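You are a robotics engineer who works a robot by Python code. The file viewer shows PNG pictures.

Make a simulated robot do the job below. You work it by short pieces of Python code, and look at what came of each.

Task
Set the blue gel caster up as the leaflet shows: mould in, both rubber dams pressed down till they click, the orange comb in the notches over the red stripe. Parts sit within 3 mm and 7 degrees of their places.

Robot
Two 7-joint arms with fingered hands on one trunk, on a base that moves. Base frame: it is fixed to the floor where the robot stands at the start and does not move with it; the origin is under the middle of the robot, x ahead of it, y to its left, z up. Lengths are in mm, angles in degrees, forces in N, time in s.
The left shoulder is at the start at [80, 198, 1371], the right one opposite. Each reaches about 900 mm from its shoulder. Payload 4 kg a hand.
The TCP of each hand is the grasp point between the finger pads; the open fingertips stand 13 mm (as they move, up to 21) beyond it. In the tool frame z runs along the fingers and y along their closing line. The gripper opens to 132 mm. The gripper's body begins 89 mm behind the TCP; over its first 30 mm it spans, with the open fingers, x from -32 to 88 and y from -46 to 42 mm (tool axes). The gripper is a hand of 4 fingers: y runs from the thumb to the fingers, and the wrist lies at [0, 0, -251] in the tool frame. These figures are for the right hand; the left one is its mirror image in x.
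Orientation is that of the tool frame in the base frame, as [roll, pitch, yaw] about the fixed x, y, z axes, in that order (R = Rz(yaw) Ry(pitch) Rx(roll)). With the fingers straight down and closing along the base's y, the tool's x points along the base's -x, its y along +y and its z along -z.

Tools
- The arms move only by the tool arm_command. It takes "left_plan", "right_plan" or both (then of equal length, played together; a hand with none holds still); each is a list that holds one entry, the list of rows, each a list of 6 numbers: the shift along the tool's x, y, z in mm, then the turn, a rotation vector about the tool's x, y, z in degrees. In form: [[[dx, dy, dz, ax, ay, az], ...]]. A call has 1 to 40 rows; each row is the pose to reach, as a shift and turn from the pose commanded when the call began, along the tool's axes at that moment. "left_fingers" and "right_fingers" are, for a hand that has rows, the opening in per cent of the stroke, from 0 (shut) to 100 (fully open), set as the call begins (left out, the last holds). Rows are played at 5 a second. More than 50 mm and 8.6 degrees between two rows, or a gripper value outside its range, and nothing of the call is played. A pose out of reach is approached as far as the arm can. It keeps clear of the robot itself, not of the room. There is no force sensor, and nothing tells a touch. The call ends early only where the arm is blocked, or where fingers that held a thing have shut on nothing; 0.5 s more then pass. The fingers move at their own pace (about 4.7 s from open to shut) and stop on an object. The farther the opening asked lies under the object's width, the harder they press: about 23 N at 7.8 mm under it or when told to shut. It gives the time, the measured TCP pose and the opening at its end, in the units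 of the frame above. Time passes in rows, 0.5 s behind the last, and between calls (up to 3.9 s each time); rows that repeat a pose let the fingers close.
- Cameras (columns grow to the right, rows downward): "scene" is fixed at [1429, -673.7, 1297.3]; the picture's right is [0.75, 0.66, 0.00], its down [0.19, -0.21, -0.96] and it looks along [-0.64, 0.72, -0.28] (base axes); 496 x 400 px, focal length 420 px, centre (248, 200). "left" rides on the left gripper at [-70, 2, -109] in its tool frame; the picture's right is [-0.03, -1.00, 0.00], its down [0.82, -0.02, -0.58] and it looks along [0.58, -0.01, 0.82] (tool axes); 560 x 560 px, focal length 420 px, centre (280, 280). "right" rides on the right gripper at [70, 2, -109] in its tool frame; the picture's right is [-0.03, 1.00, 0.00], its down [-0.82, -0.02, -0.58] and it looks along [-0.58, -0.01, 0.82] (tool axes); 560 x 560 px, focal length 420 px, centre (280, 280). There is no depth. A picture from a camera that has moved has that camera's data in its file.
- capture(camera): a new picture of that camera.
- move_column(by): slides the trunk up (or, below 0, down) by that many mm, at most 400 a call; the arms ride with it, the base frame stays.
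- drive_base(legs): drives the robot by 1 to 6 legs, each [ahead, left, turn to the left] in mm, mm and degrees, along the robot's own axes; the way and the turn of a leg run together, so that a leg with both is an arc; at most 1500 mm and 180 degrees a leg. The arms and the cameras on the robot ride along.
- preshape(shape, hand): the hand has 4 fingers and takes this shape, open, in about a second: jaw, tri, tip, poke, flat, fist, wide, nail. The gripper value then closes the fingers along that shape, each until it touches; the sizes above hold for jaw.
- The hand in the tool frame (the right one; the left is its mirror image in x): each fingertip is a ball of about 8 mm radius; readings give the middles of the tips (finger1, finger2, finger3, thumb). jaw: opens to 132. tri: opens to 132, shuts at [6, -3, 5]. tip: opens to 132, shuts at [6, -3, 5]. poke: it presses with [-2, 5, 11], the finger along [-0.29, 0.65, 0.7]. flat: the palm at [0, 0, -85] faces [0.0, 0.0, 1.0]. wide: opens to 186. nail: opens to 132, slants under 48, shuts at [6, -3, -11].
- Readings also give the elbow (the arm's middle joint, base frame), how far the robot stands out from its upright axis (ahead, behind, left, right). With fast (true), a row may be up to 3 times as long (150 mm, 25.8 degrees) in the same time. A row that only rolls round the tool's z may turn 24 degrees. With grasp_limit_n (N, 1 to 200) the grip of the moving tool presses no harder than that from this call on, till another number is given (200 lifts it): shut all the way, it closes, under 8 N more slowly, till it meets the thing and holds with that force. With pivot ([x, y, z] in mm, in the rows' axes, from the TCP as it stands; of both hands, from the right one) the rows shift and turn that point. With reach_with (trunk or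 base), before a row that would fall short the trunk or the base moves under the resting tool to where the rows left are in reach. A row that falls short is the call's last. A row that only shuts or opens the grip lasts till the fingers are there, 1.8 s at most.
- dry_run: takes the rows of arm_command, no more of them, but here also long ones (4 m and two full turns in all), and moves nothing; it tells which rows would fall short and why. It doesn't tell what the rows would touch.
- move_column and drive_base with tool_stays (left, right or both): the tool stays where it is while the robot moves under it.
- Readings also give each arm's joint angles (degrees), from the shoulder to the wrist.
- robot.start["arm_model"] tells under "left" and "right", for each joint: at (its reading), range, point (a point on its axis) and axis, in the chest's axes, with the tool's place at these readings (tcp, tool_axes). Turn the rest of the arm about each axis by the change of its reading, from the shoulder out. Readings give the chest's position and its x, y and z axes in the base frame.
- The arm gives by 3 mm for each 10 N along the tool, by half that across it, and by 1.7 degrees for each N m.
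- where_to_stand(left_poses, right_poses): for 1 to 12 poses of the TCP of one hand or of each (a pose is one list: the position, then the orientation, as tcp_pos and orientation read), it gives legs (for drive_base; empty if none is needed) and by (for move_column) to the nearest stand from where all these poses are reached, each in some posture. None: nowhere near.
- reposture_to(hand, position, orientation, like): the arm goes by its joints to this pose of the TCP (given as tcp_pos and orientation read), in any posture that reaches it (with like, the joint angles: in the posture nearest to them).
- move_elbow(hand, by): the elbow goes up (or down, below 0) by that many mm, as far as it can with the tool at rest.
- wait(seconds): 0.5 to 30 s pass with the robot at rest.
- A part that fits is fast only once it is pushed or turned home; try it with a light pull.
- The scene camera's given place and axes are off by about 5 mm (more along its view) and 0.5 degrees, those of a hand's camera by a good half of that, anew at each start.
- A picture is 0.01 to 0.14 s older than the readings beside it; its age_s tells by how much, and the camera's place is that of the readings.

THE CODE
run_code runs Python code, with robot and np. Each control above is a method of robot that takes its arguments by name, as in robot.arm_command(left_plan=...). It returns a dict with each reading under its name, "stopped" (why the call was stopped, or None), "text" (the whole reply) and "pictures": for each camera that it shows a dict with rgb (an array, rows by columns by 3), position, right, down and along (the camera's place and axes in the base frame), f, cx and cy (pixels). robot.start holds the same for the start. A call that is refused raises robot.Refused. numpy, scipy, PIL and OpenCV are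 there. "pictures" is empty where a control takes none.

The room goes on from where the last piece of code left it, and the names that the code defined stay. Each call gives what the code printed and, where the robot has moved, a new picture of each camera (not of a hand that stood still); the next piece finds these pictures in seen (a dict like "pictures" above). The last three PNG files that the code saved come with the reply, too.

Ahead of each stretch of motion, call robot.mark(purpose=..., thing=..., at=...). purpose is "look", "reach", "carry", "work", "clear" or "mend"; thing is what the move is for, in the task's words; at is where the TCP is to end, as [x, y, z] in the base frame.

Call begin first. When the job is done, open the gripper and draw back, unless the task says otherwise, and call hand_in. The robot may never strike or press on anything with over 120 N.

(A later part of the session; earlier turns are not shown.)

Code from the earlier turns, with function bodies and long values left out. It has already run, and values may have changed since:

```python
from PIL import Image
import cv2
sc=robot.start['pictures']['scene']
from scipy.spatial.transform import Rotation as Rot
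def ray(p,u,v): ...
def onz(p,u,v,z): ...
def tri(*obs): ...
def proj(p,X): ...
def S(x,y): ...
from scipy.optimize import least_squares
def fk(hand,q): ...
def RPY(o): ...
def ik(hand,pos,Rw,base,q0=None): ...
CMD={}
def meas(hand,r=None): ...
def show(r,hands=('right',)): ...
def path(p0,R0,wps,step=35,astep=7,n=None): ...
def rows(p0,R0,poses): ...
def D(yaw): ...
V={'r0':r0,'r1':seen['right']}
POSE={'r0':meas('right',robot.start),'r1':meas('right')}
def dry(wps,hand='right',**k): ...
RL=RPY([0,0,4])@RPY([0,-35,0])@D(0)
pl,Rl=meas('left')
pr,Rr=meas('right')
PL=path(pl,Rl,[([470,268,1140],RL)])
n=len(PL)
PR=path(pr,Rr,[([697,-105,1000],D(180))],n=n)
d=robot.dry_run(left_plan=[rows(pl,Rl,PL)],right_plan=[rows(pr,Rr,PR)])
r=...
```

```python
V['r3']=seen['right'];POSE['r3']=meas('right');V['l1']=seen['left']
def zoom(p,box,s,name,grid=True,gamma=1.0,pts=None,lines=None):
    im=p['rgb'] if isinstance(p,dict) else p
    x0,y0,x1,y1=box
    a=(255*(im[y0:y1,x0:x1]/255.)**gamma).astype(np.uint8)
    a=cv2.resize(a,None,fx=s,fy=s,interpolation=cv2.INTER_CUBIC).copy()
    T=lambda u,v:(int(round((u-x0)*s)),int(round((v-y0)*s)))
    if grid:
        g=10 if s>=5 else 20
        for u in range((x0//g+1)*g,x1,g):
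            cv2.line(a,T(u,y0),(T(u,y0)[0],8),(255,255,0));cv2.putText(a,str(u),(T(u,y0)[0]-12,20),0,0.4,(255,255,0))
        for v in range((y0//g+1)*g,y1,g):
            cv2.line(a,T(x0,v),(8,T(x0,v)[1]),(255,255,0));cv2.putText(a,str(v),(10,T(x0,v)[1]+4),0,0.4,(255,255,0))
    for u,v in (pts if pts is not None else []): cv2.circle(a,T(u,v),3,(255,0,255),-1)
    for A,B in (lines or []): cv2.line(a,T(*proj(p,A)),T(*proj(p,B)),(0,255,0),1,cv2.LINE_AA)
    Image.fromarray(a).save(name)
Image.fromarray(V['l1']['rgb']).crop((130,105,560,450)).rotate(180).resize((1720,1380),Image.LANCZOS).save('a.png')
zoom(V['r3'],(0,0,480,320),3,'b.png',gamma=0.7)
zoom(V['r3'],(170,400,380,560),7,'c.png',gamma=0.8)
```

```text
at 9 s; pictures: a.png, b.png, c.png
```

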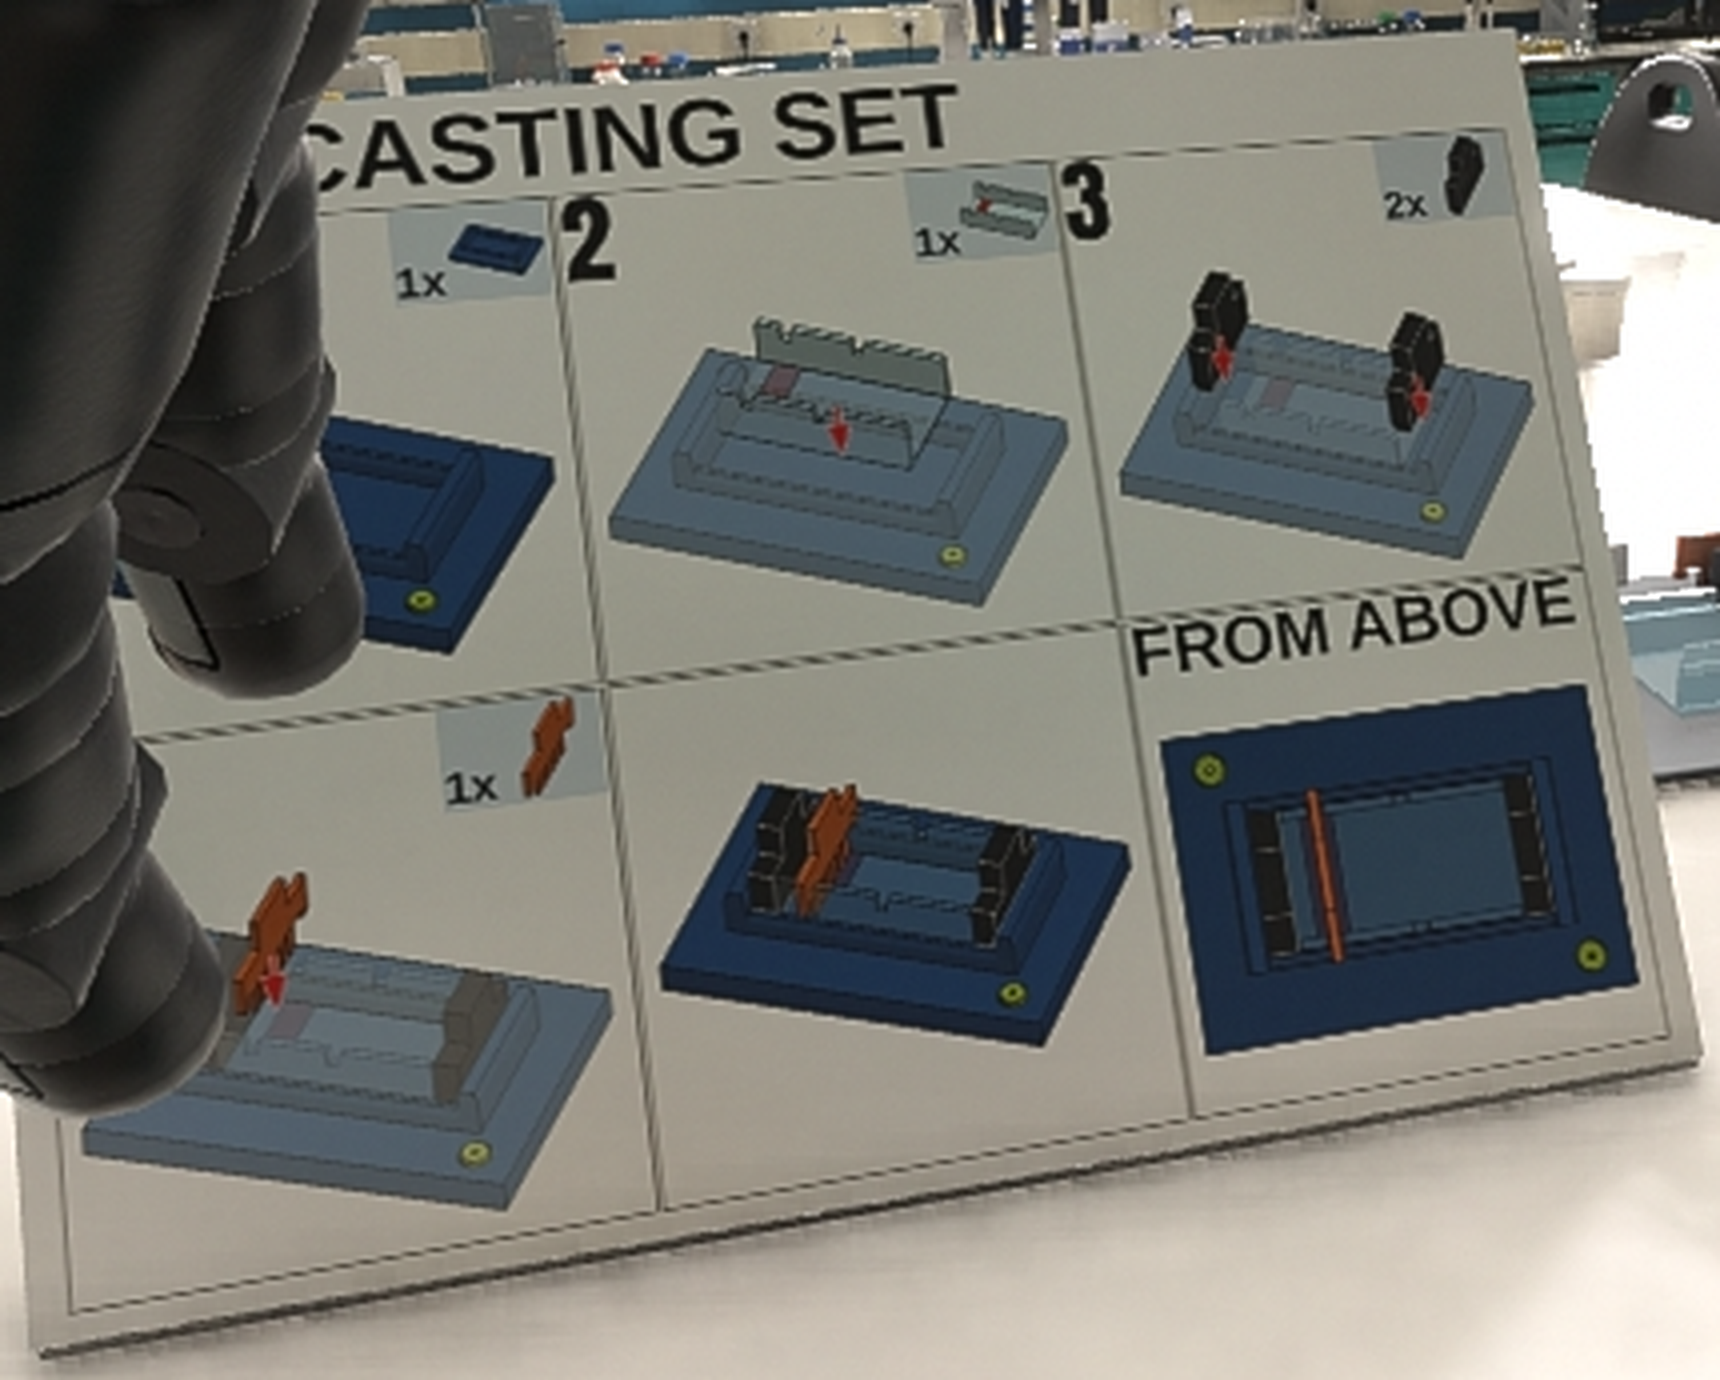

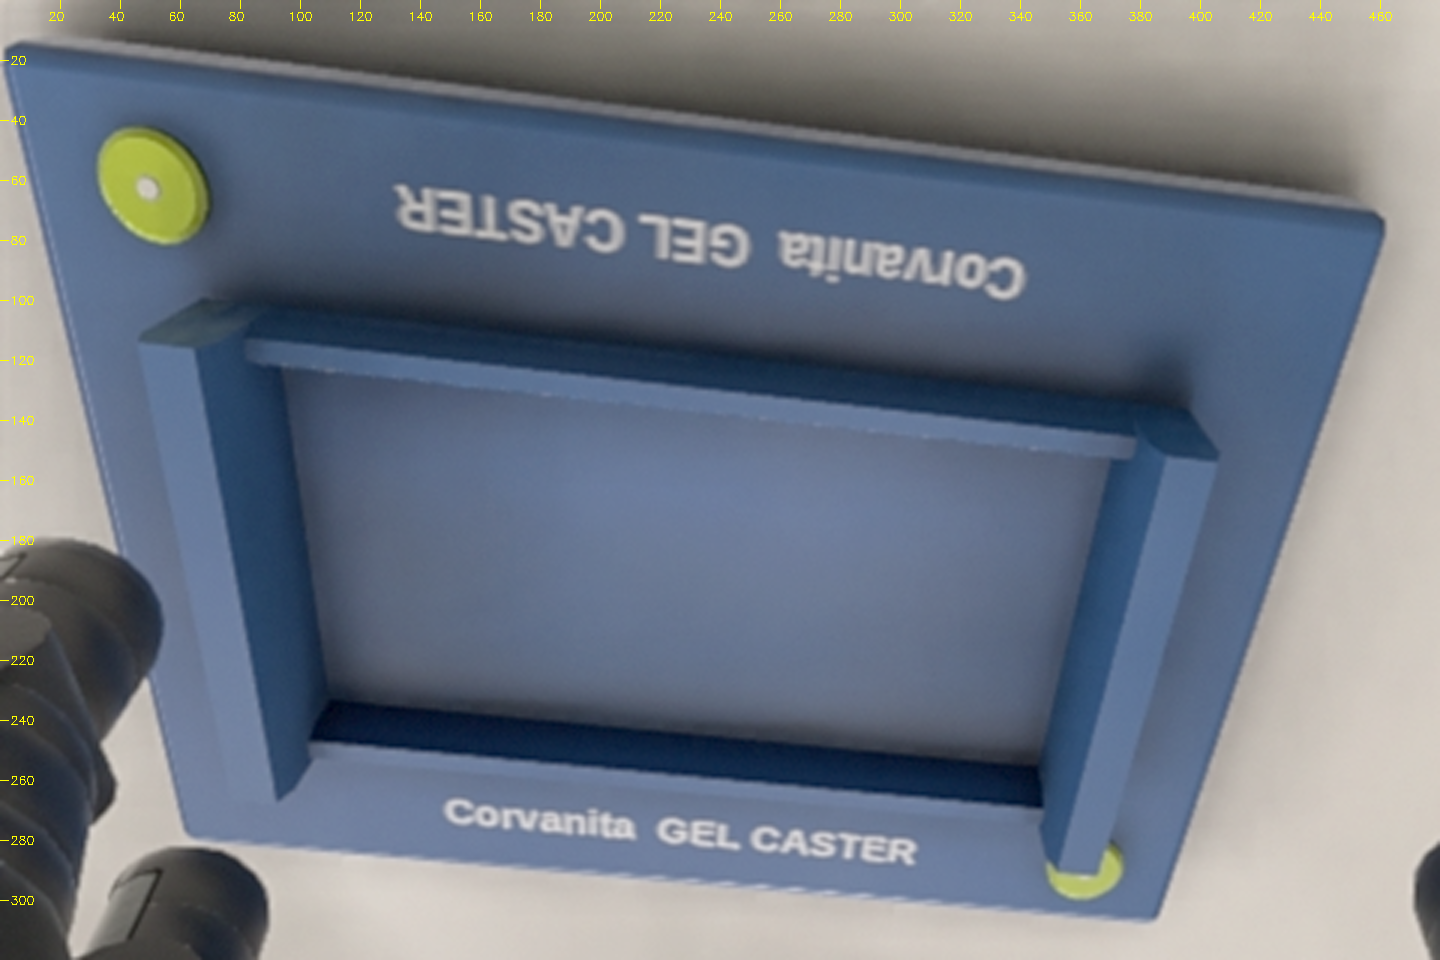

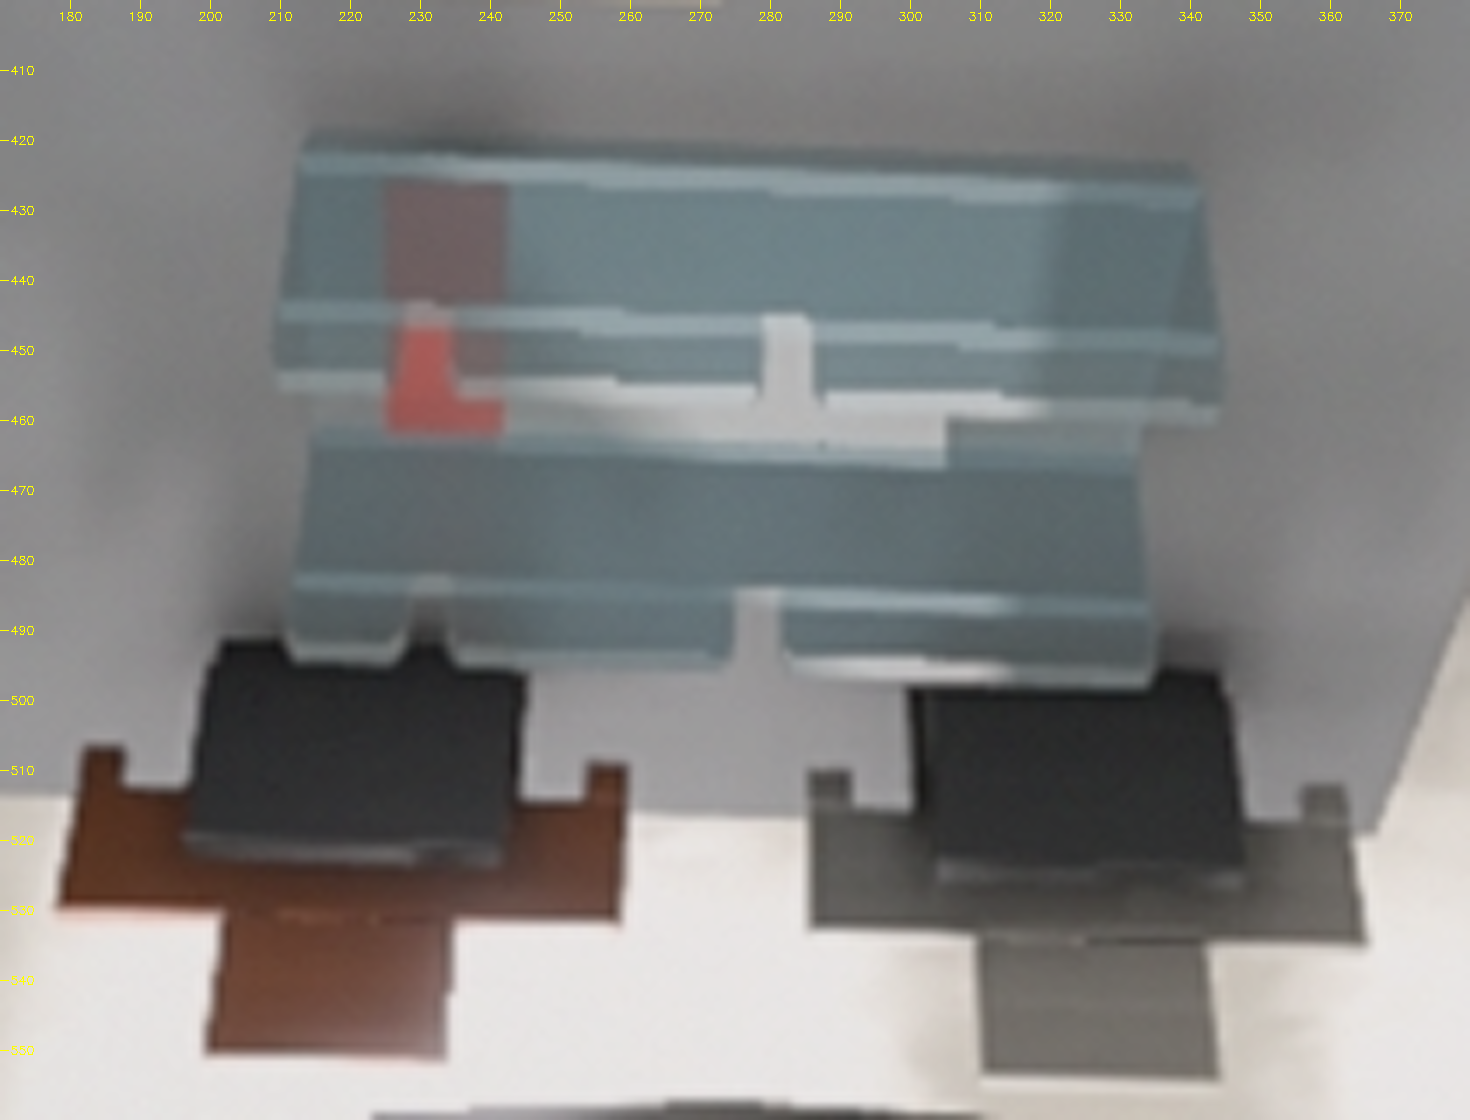

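```python
def mont(items,name,cols=2):
    ims=[]
    for it in items:
        zoom(*it[:3],'/tmp/_z.jpg' if False else '/tmp/_z.bmp',**(it[3] if len(it)>3 else {}));ims.append(np.array(Image.open('/tmp/_z.bmp')))
    h=max(i.shape[0] for i in ims);w=max(i.shape[1] for i in ims);rws=(len(ims)+cols-1)//cols
    M=np.zeros((rws*(h+4),cols*(w+4),3),np.uint8)
    for k,i in enumerate(ims): M[(k//cols)*(h+4):(k//cols)*(h+4)+i.shape[0],(k%cols)*(w+4):(k%cols)*(w+4)+i.shape[1]]=i
    Image.fromarray(M).save(name)
g=dict(gamma=0.6)
mont([(V['r3'],(30,85,120,145),8,g),(V['r3'],(340,120,430,180),8,g),(V['r3'],(45,220,135,285),8,g),(V['r3'],(320,245,410,310),8,g)],'a.png')
mont([(V['r2'],(0,0,210,190),4,g),(V['r1'],(0,0,210,190),4,g)],'b.png')
zoom(sc,(118,222,232,284),14,'c.png',gamma=0.7)
```

```text
at 9 s; pictures: a.png, b.png, c.png
```

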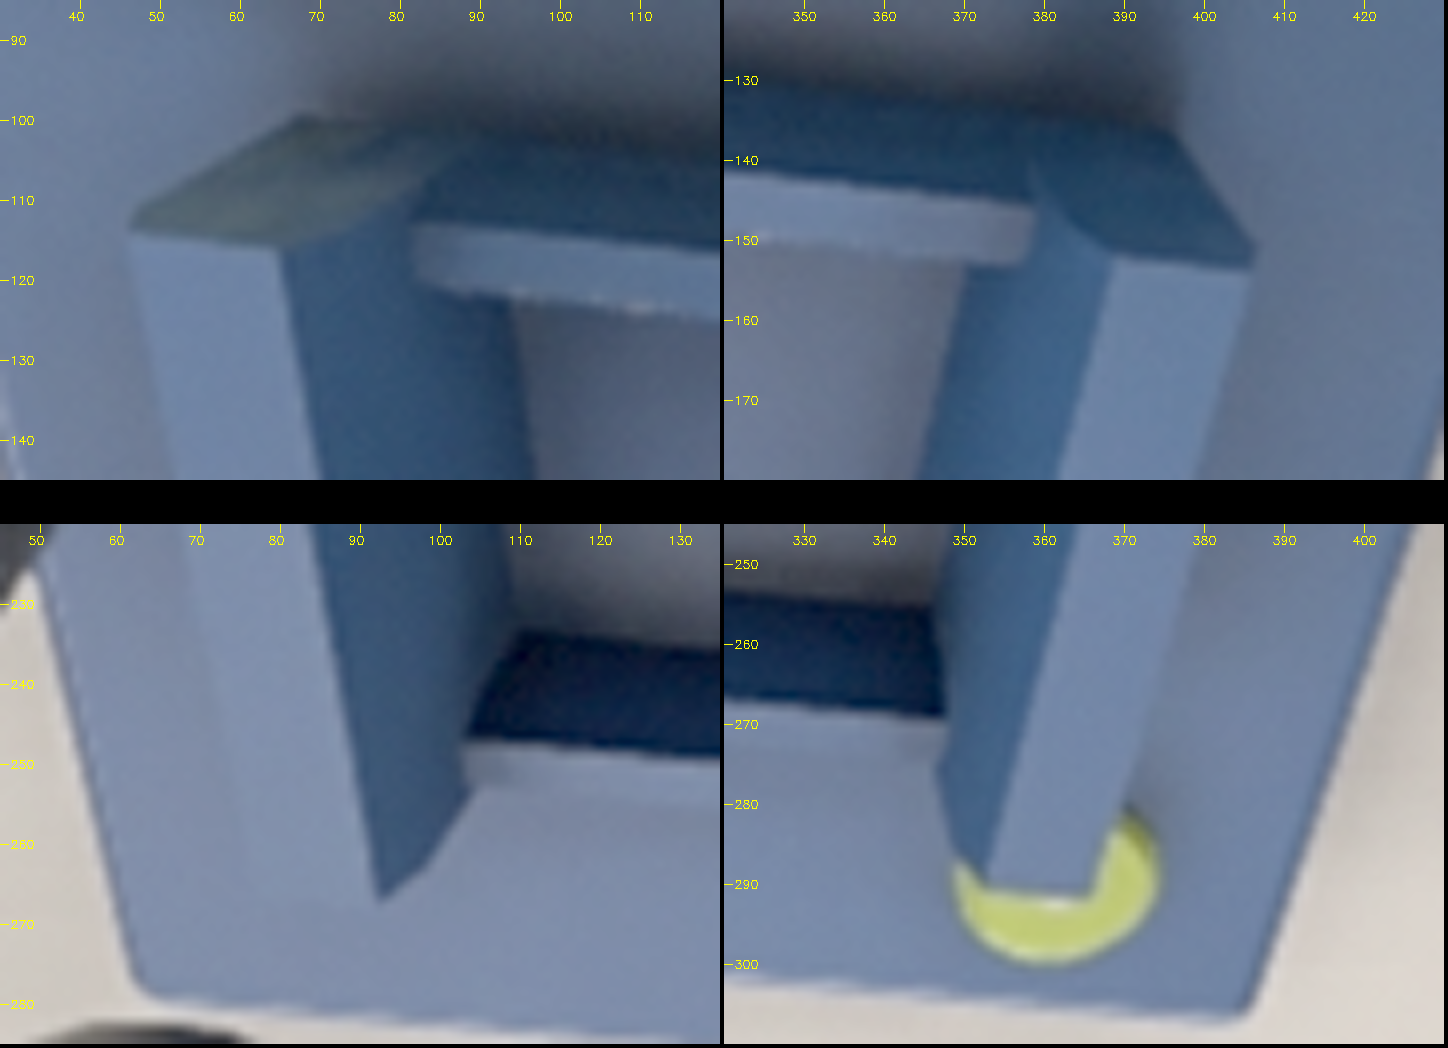

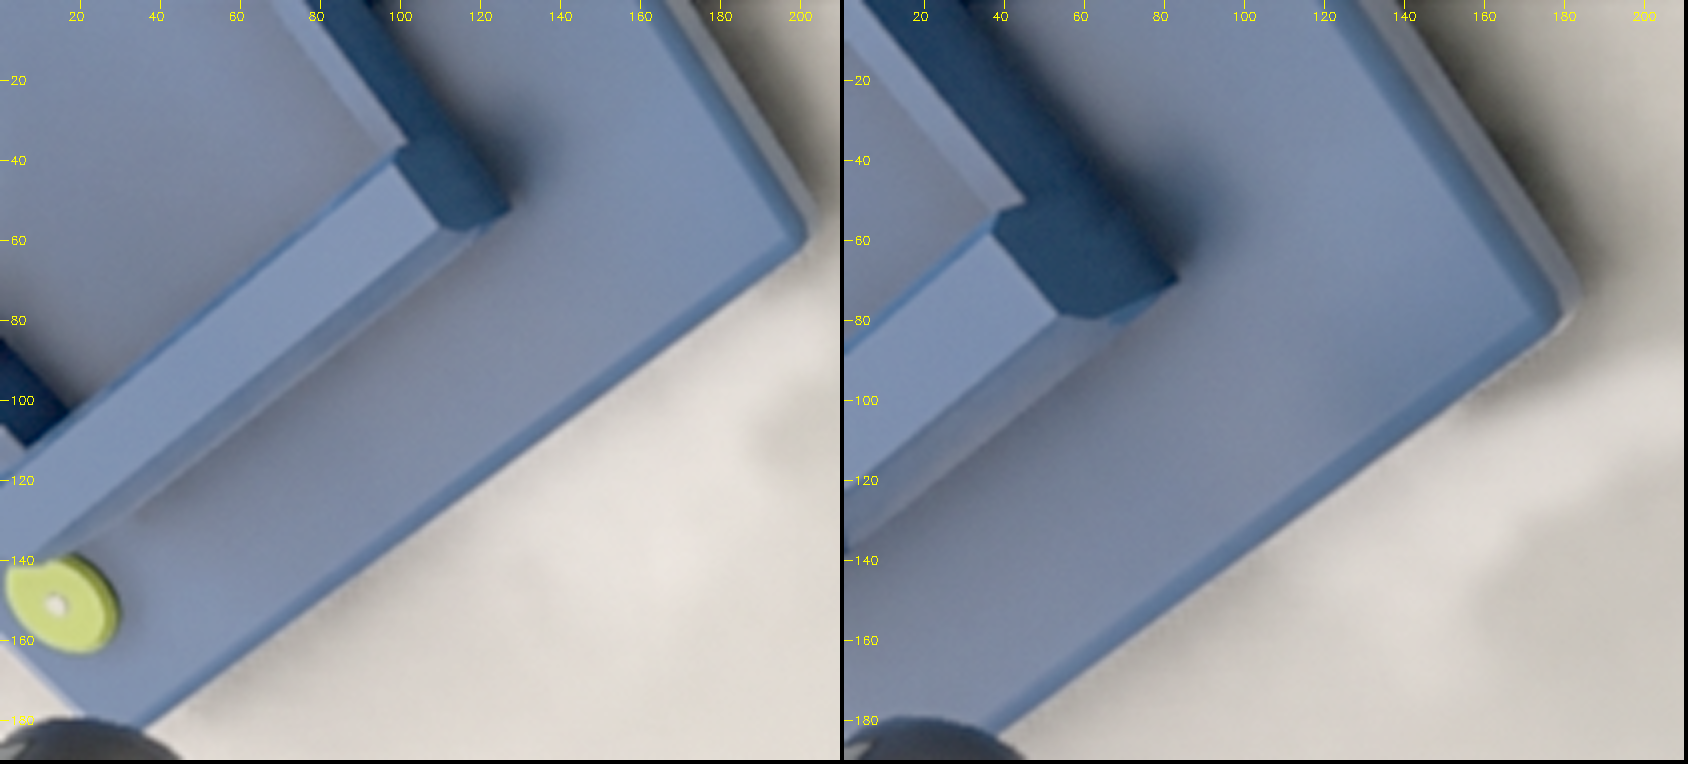

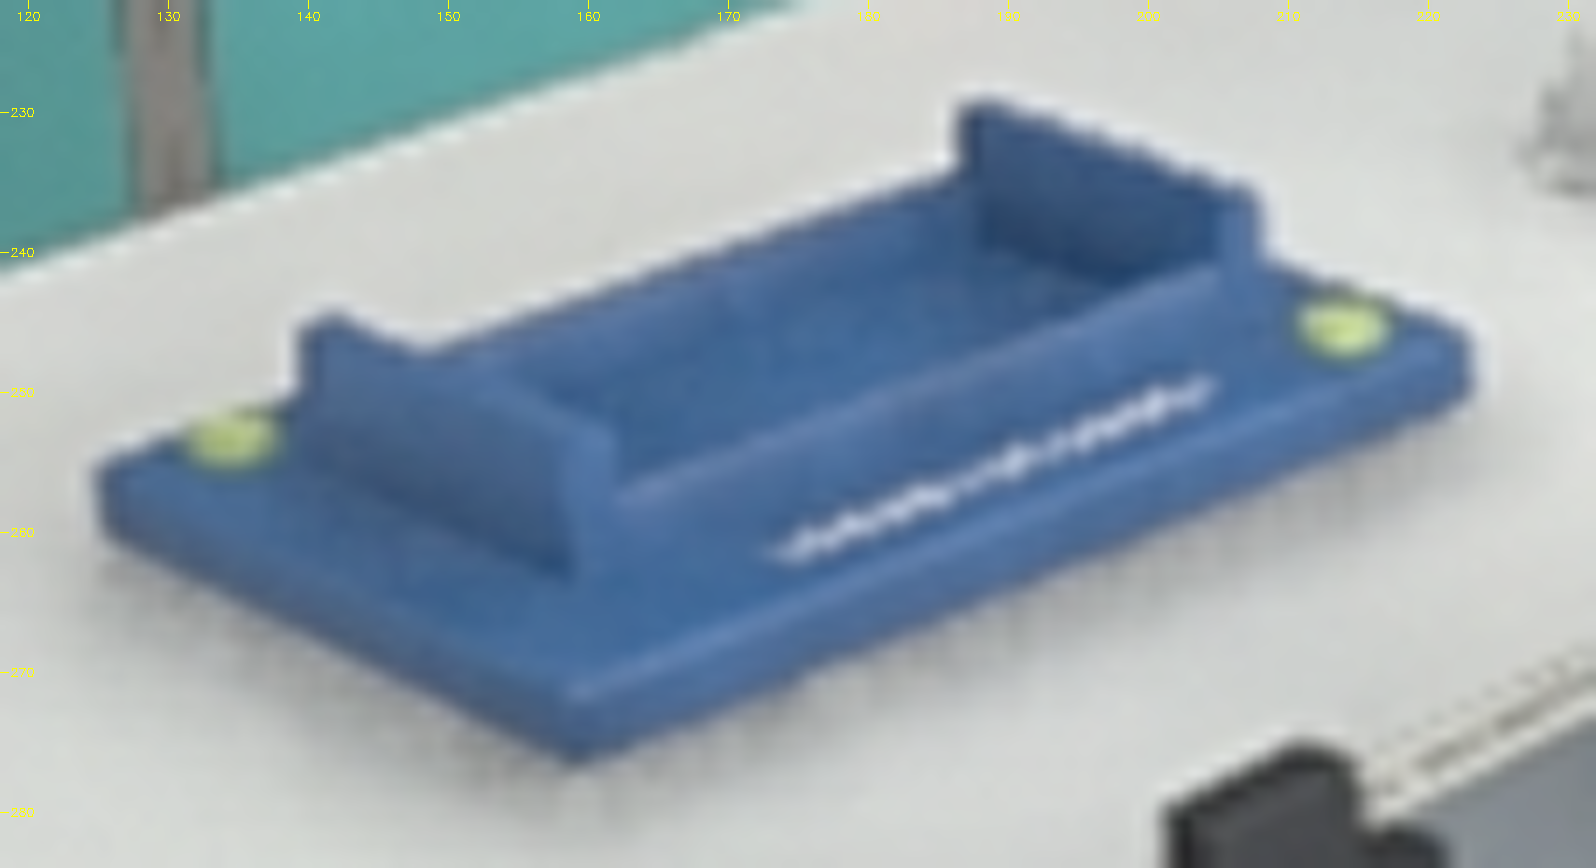

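```python
V['s']=sc
PAR=dict(cx=700,cy=-105,cyaw=0,zf=915,hw=25,hr=12,at=31,ao=33,ai=29,bi=62,bo=72,bit=63,bot=71,bx=45,by=80,bz=3)
PRI={}
OBS=[]
def loc(P,o,x,y,z):
    a=np.radians(P[o+'yaw']);c,s=np.cos(a),np.sin(a)
    return np.array([P[o+'x']+c*x-s*y,P[o+'y']+s*x+c*y,z])
def add(view,obj,lst,sig=0.5):
    for e,u,v in lst: OBS.append((view,obj,e,compile(e,'e','eval'),u,v,sig))
add('r3','c',[('-at,-bot,zf+hw',46.2,114),('-at,-bit,zf+hw',64.8,116.2),('-ao,-bo,zf',68,99.2),('-ao,-bi,zf+hr',81.5,112.5),('-ai,-bi,zf+hr',82.7,120.7),('-at,bit,zf+hw',388.5,151.8),('-at,bot,zf+hw',406.2,154),('-ao,bo,zf',395.7,136.2),('-ao,bi,zf+hr',378.9,145.6),('-ai,bi,zf+hr',377.2,153.3),('at,-bit,zf+hw',92.4,267.4),('ai,-bi,zf',109.6,233.2),('ai,-bi,zf+hr',103.2,246.4),('ai,bi,zf',346,255.4),('ai,bi,zf+hr',347.8,269.4),('at,bit,zf+hw',352.6,290.7),('at,bot,zf+hw',365.8,292),('-bx,-by,zf+bz',49.3,62.5)])
add('r2','c',[('-at,bit,zf+hw',97.8,40.5),('-at,bot,zf+hw',110.2,56.2),('-ao,bo,zf',128,51.8),('-ao,bi,zf+hr',102,35.2),('bx,by,zf+bz',14.2,151.2)])
add('r1','c',[('-at,bit,zf+hw',36.7,57.7),('-at,bot,zf+hw',53.8,78.3),('-ao,bo,zf',84,69.8),('-ao,bi,zf+hr',45.3,50.7)])
add('r0','c',[('-bx,-by,zf+bz',367.5,499),('-at,-bot,zf+hw',376,534.7),('-at,-bit,zf+hw',385.5,534.7),('-ao,-bo,zf',369.2,504.8),('-ao,-bi,zf+hr',384.3,519.9)])
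add('s','c',[('-bx,-by,zf+bz',134.6,252.8),('bx,by,zf+bz',214.1,244.9),('ao,-bo,zf',159,263.5),('-at,-bot,zf+hw',139.4,245.2),('-at,bit,zf+hw',186.3,229.5),('at,bot,zf+hw',207.8,235.3)])
def cam(view,P=None):
    P=P or PAR;p=V[view];M=np.array([p['right'],p['down'],p['along']]).T
    k={'r':'H','s':'S','l':'L'}[view[0]]
    d=np.array([P.get(f'{k}{i}',0)+P.get(f'{view}_{i}',0) for i in range(6)])
    M2=M@Rot.from_rotvec(d[3:],degrees=True).as_matrix()
    return dict(p,position=p['position']+M@d[:3],right=M2[:,0],down=M2[:,1],along=M2[:,2])
def solve(verbose=True,names=None):
    views=sorted({o[0] for o in OBS})
    for i in range(6):
        for k,s in (('H',(2,0.25)),('L',(2,0.25)),('S',(5,0.4))):
            PAR.setdefault(f'{k}{i}',0.);PRI.setdefault(f'{k}{i}',(0,s[i//3]))
        for v in views:
            if v[0]!='s': PAR.setdefault(f'{v}_{i}',0.);PRI.setdefault(f'{v}_{i}',(0,(0.4,0.06)[i//3]*(3 if v=='r0' else 1)))
    K=list(PAR);x0=np.array([PAR[k] for k in K],float)
    def f(x):
        P=dict(zip(K,x));C={v:cam(v,P) for v in views};res=[]
        for v,o,e,c,u,w,s in OBS:
            X=eval(c,{},P);X=OBJ[o](P,v,*X) if o in OBJ else loc(P,o,*X)
            res+=list((proj(C[v],X)-[u,w])/s)
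        res+=[(P[k]-m)/s for k,(m,s) in PRI.items()]
        return np.r_[res,(x-x0)*1e-3]
    s=least_squares(f,x0,loss='soft_l1',f_scale=1.5)
    PAR.update(zip(K,map(float,s.x)));sd=np.sqrt(np.diag(np.linalg.inv(s.jac.T@s.jac)))
    print(' '.join(f'{k}={PAR[k]:.2f}±{e:.1f}' for k,e in zip(K,sd) if '_' not in k and (names is None or k in names)))
    rr=s.fun[:2*len(OBS)].reshape(-1,2);print('rms',np.sqrt((rr**2).mean()))
    for o,e in zip(OBS,rr):
        if np.abs(e).max()>2.5: print('  out',o[0],o[1],o[2],e*o[6])
OBJ={'w':lambda P,v,x,y,z:np.array([x,y,z])}
solve()
zoom(sc,(225,245,330,310),14,'a.png',gamma=0.8)
zoom(sc,(185,268,265,332),14,'b.png',gamma=0.5)
```

```text
cx=705.88±1.2 cy=-108.28±1.0 cyaw=-0.54±0.2 zf=918.64±2.6 hw=24.76±0.4 hr=13.37±0.4 at=35.60±0.2 ao=34.55±0.3 ai=30.73±0.2 bi=62.55±0.4 bo=72.73±0.5 bit=64.24±0.4 bot=71.29±0.4 bx=49.84±0.3 by=76.12±0.5 bz=3.98±0.4 H0=-0.53±0.9 L0=0.00±2.0 S0=0.44±4.1 H1=-2.12±1.6 L1=-0.00±2.0 S1=-0.92±4.2 H2=-1.08±1.9 L2=0.00±2.0 S2=-1.69±4.7 H3=-0.40±0.2 L3=0.00±0.2 S3=0.24±0.3 H4=-0.04±0.2 L4=0.00±0.2 S4=0.16±0.2 H5=-0.26±0.2 L5=0.00±0.2 S5=0.17±0.3
rms 1.085185043070898
  out r3 c -ao,-bo,zf [0.8 1.6]
  out r3 c -ao,bo,zf [-0.4  1.6]
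  out r3 c ai,-bi,zf [1.7 0.4]
  out r1 c -ao,bo,zf [-0.3  1.3]
  out r0 c -ao,-bo,zf [-0.3 -1.3]
at 9 s; pictures: a.png, b.png
```

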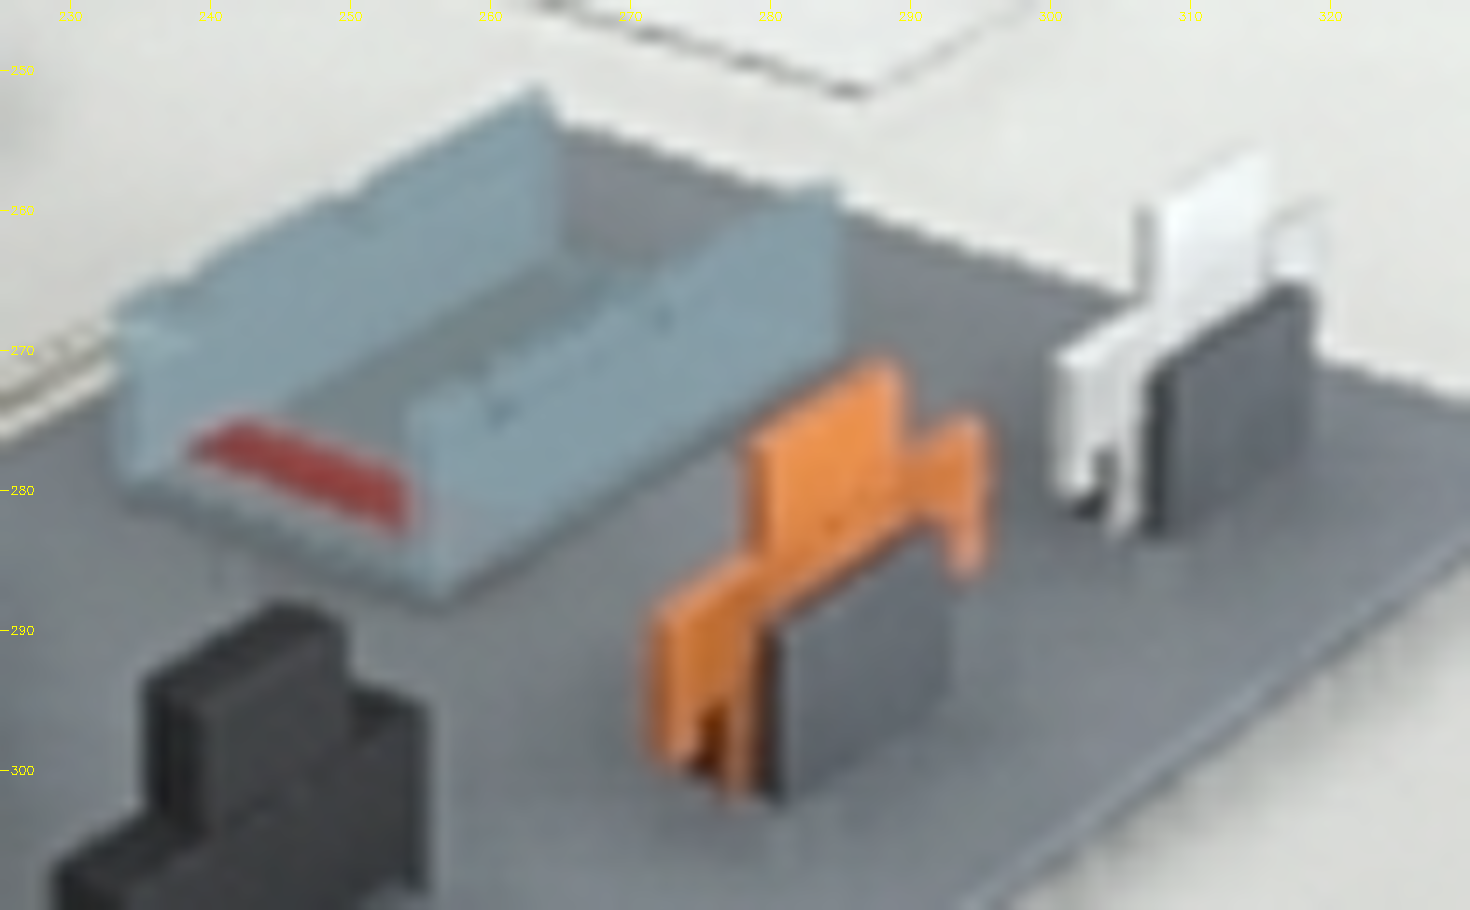

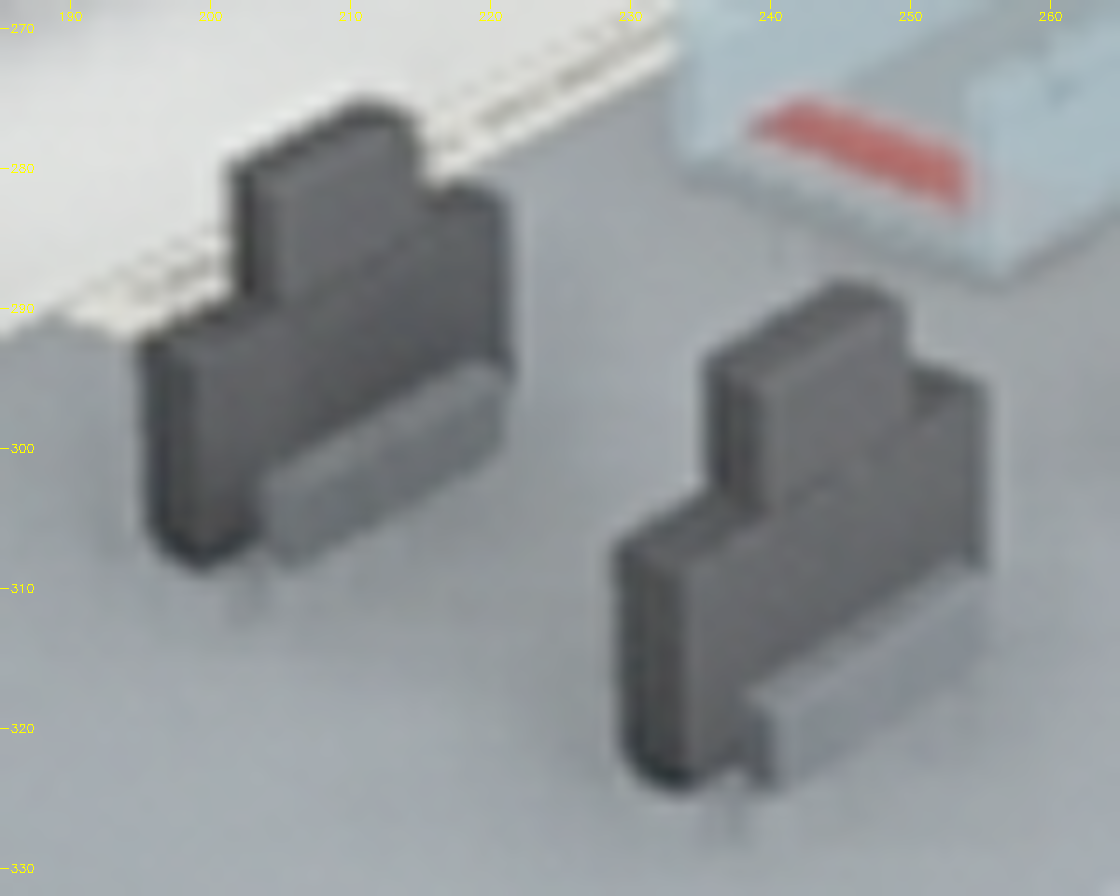

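```python
def ren(a,b):
    for i,o in enumerate(OBS):
        if o[2]==a: OBS[i]=(o[0],o[1],b,compile(b,'e','eval'))+o[4:]
ren('-ao,-bo,zf','-at,-bo,zf');ren('-ao,bo,zf','-at,bo,zf');ren('ao,-bo,zf','at,-bo,zf');ren('ai,-bi,zf','aib,-bi,zf');ren('ai,bi,zf','aib,bi,zf')
PAR.update(aib=30,mx=915,my=-55,myaw=2,mw=29,ml=50,mlt=48.5,mh=28,zm=903)
add('r3','m',[('-mw,-mlt,zm+mh',209.5,453.1),('-mw,mlt,zm+mh',344.2,458.3),('mw,-mlt,zm+mh',212.1,494.7),('mw,mlt,zm+mh',334,498.4),('-mw,-ml,zm+2',213,421.5),('-mw,ml,zm+2',341.5,426)],0.8)
add('s','m',[('-mw,-mlt,zm+mh',233.2,266.8),('-mw,mlt,zm+mh',263.2,251),('mw,mlt,zm+mh',285,258.2),('mw,-ml,zm',256.5,288.6),('-mw,-ml,zm',233.5,280.5)],0.7)
# orange comb: thin along x
PAR.update(ox=1000,oy=-90,oyaw=2,ot=2,ow=35,otw=15,oh=50,osh=32,ohk=14,ohi=30,ob=18)
PRI['ot']=(2,0.5)
add('r3','o',[('ot,-otw,zm+oh',199.3,550.3),('ot,otw,zm+oh',233.7,551.4),('ot,-ow,zm+osh',178.2,529.6),('ot,ow,zm+osh',258.8,531.9),('-ot,-ow,zm+ohk',181.7,506.4),('-ot,ow,zm+ohk',259.7,509),('-ot,-ohi,zm+ohk',187.7,506.6),('-ot,ohi,zm+ohk',253.8,508.8),('-ot,-ohi,zm+ob',187.5,512.4),('-ot,ohi,zm+ob',253.6,514.5)])
add('s','o',[('-ot,-otw,zm+oh',278.2,276),('ot,otw,zm+oh',289.5,271),('-ot,-ow,zm+osh',271.2,288.6),('ot,ow,zm+osh',295.6,275),('ot,ow,zm+ohk',295.2,285.7)],0.6)
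solve()
```

```text
cx=706.26±1.2 cy=-108.35±0.9 cyaw=-0.55±0.2 zf=919.84±2.4 hw=23.40±0.3 hr=11.67±0.3 at=35.67±0.2 ao=34.17±0.2 ai=30.86±0.2 bi=62.71±0.4 bo=72.66±0.4 bit=64.38±0.4 bot=71.47±0.4 bx=50.00±0.3 by=76.29±0.4 bz=2.67±0.4 H0=-0.48±0.9 L0=0.00±2.0 S0=0.59±3.9 H1=-1.10±1.4 L1=-0.00±2.0 S1=1.66±3.8 H2=-1.05±1.8 L2=0.00±2.0 S2=-1.82±4.7 H3=-0.19±0.1 L3=-0.00±0.2 S3=0.36±0.2 H4=-0.05±0.2 L4=-0.00±0.2 S4=0.19±0.2 H5=-0.24±0.2 L5=-0.00±0.2 S5=0.31±0.3 aib=29.55±0.3 mx=927.54±2.0 my=-66.30±1.5 myaw=2.32±0.4 mw=28.89±0.5 ml=50.19±0.5 mlt=49.07±0.4 mh=29.19±0.7 zm=910.47±2.5 ox=1017.25±2.3 oy=-107.86±1.8 oyaw=1.67±0.6 ot=1.93±0.4 ow=35.56±0.3 otw=14.66±0.3 oh=45.98±0.8 osh=29.92±0.8 ohk=11.71±0.8 ohi=29.99±0.3 ob=16.79±0.8
rms 0.5073247507386962
at 9 s; pictures: none, as the robot has not moved
```

```python
def go(wps,fingers=None,step=35,astep=7,n=None,hold=0,check=True,**k):
    p,R=CMD.get('right') or meas('right')
    P=path(p,R,wps,step=step,astep=astep,n=n);P+=[P[-1]]*hold
    rw=rows(p,R,P)
    if check:
        t=robot.dry_run(right_plan=[rw])['text']
        if 'every row is in reach' not in t: print('NOT RUN',t);return None
    if fingers is not None: k['right_fingers']=fingers
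    r=robot.arm_command(right_plan=[rw],**k);show(r)
    CMD['right']=P[-1] if not r['stopped'] else meas('right',r)
    m=meas('right',r);print('  cmd',P[-1][0],'err',m[0]-P[-1][0],Rot.from_matrix(m[1]@P[-1][1].T).as_rotvec(degrees=True))
    return r
def snap(name,c='right'):
    r=robot.capture(camera=c);V[name]=r['pictures'][c];POSE[name]=meas('right',r if 'right_tcp_pos' in r else None);return r
robot.mark(purpose="reach",thing="mould",at=[927.5,-66.3,990])
r=go([([927.5,-66.3,990],D(272.3))],fingers=62)
print(r['right_fingertips'])
r=snap('r4');print(r['text'])
```

```text
t 12.0 stopped None
right [926.9, -66.9, 988.2] [179.8, 0.4, -87.6] w 80.2 q [44.9, 13.2, 48.3, 39.9, 135.6, 126.8, -32.9] elbow [631.5, -145.9, 1215.5]
  cmd [927.5 -66.3 990. ] err [-0.6 -0.6 -1.8] [0.4 0.2 0.1]
[[18.4, 49.3, 4.4], [-18.6, 49.4, 5.1], [-18.1, -48.6, 5.0], [17.9, -48.7, 4.6]]
taken
at 12 s; pictures: scene, right
```

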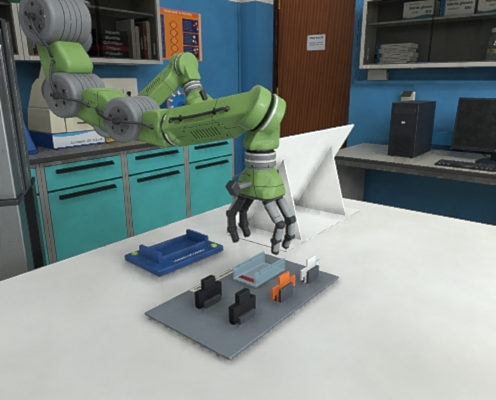

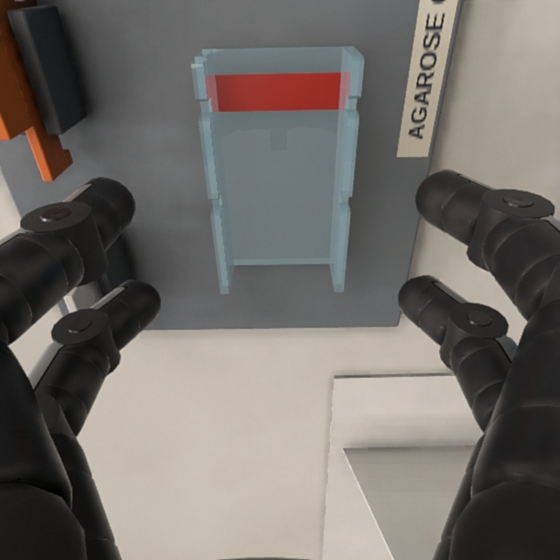

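```python
print(r.keys(),V['r4']['age_s'])
zoom(V['r4'],(180,35,380,135),8,'a.png')
zoom(V['r4'],(190,180,370,305),8,'b.png')
zoom(seen['scene'],(205,180,325,295),10,'c.png',gamma=0.8)
```

```text
dict_keys(['stopped', 'text', 'taken', 'pictures']) 0.119
at 12 s; pictures: a.png, b.png, c.png
```

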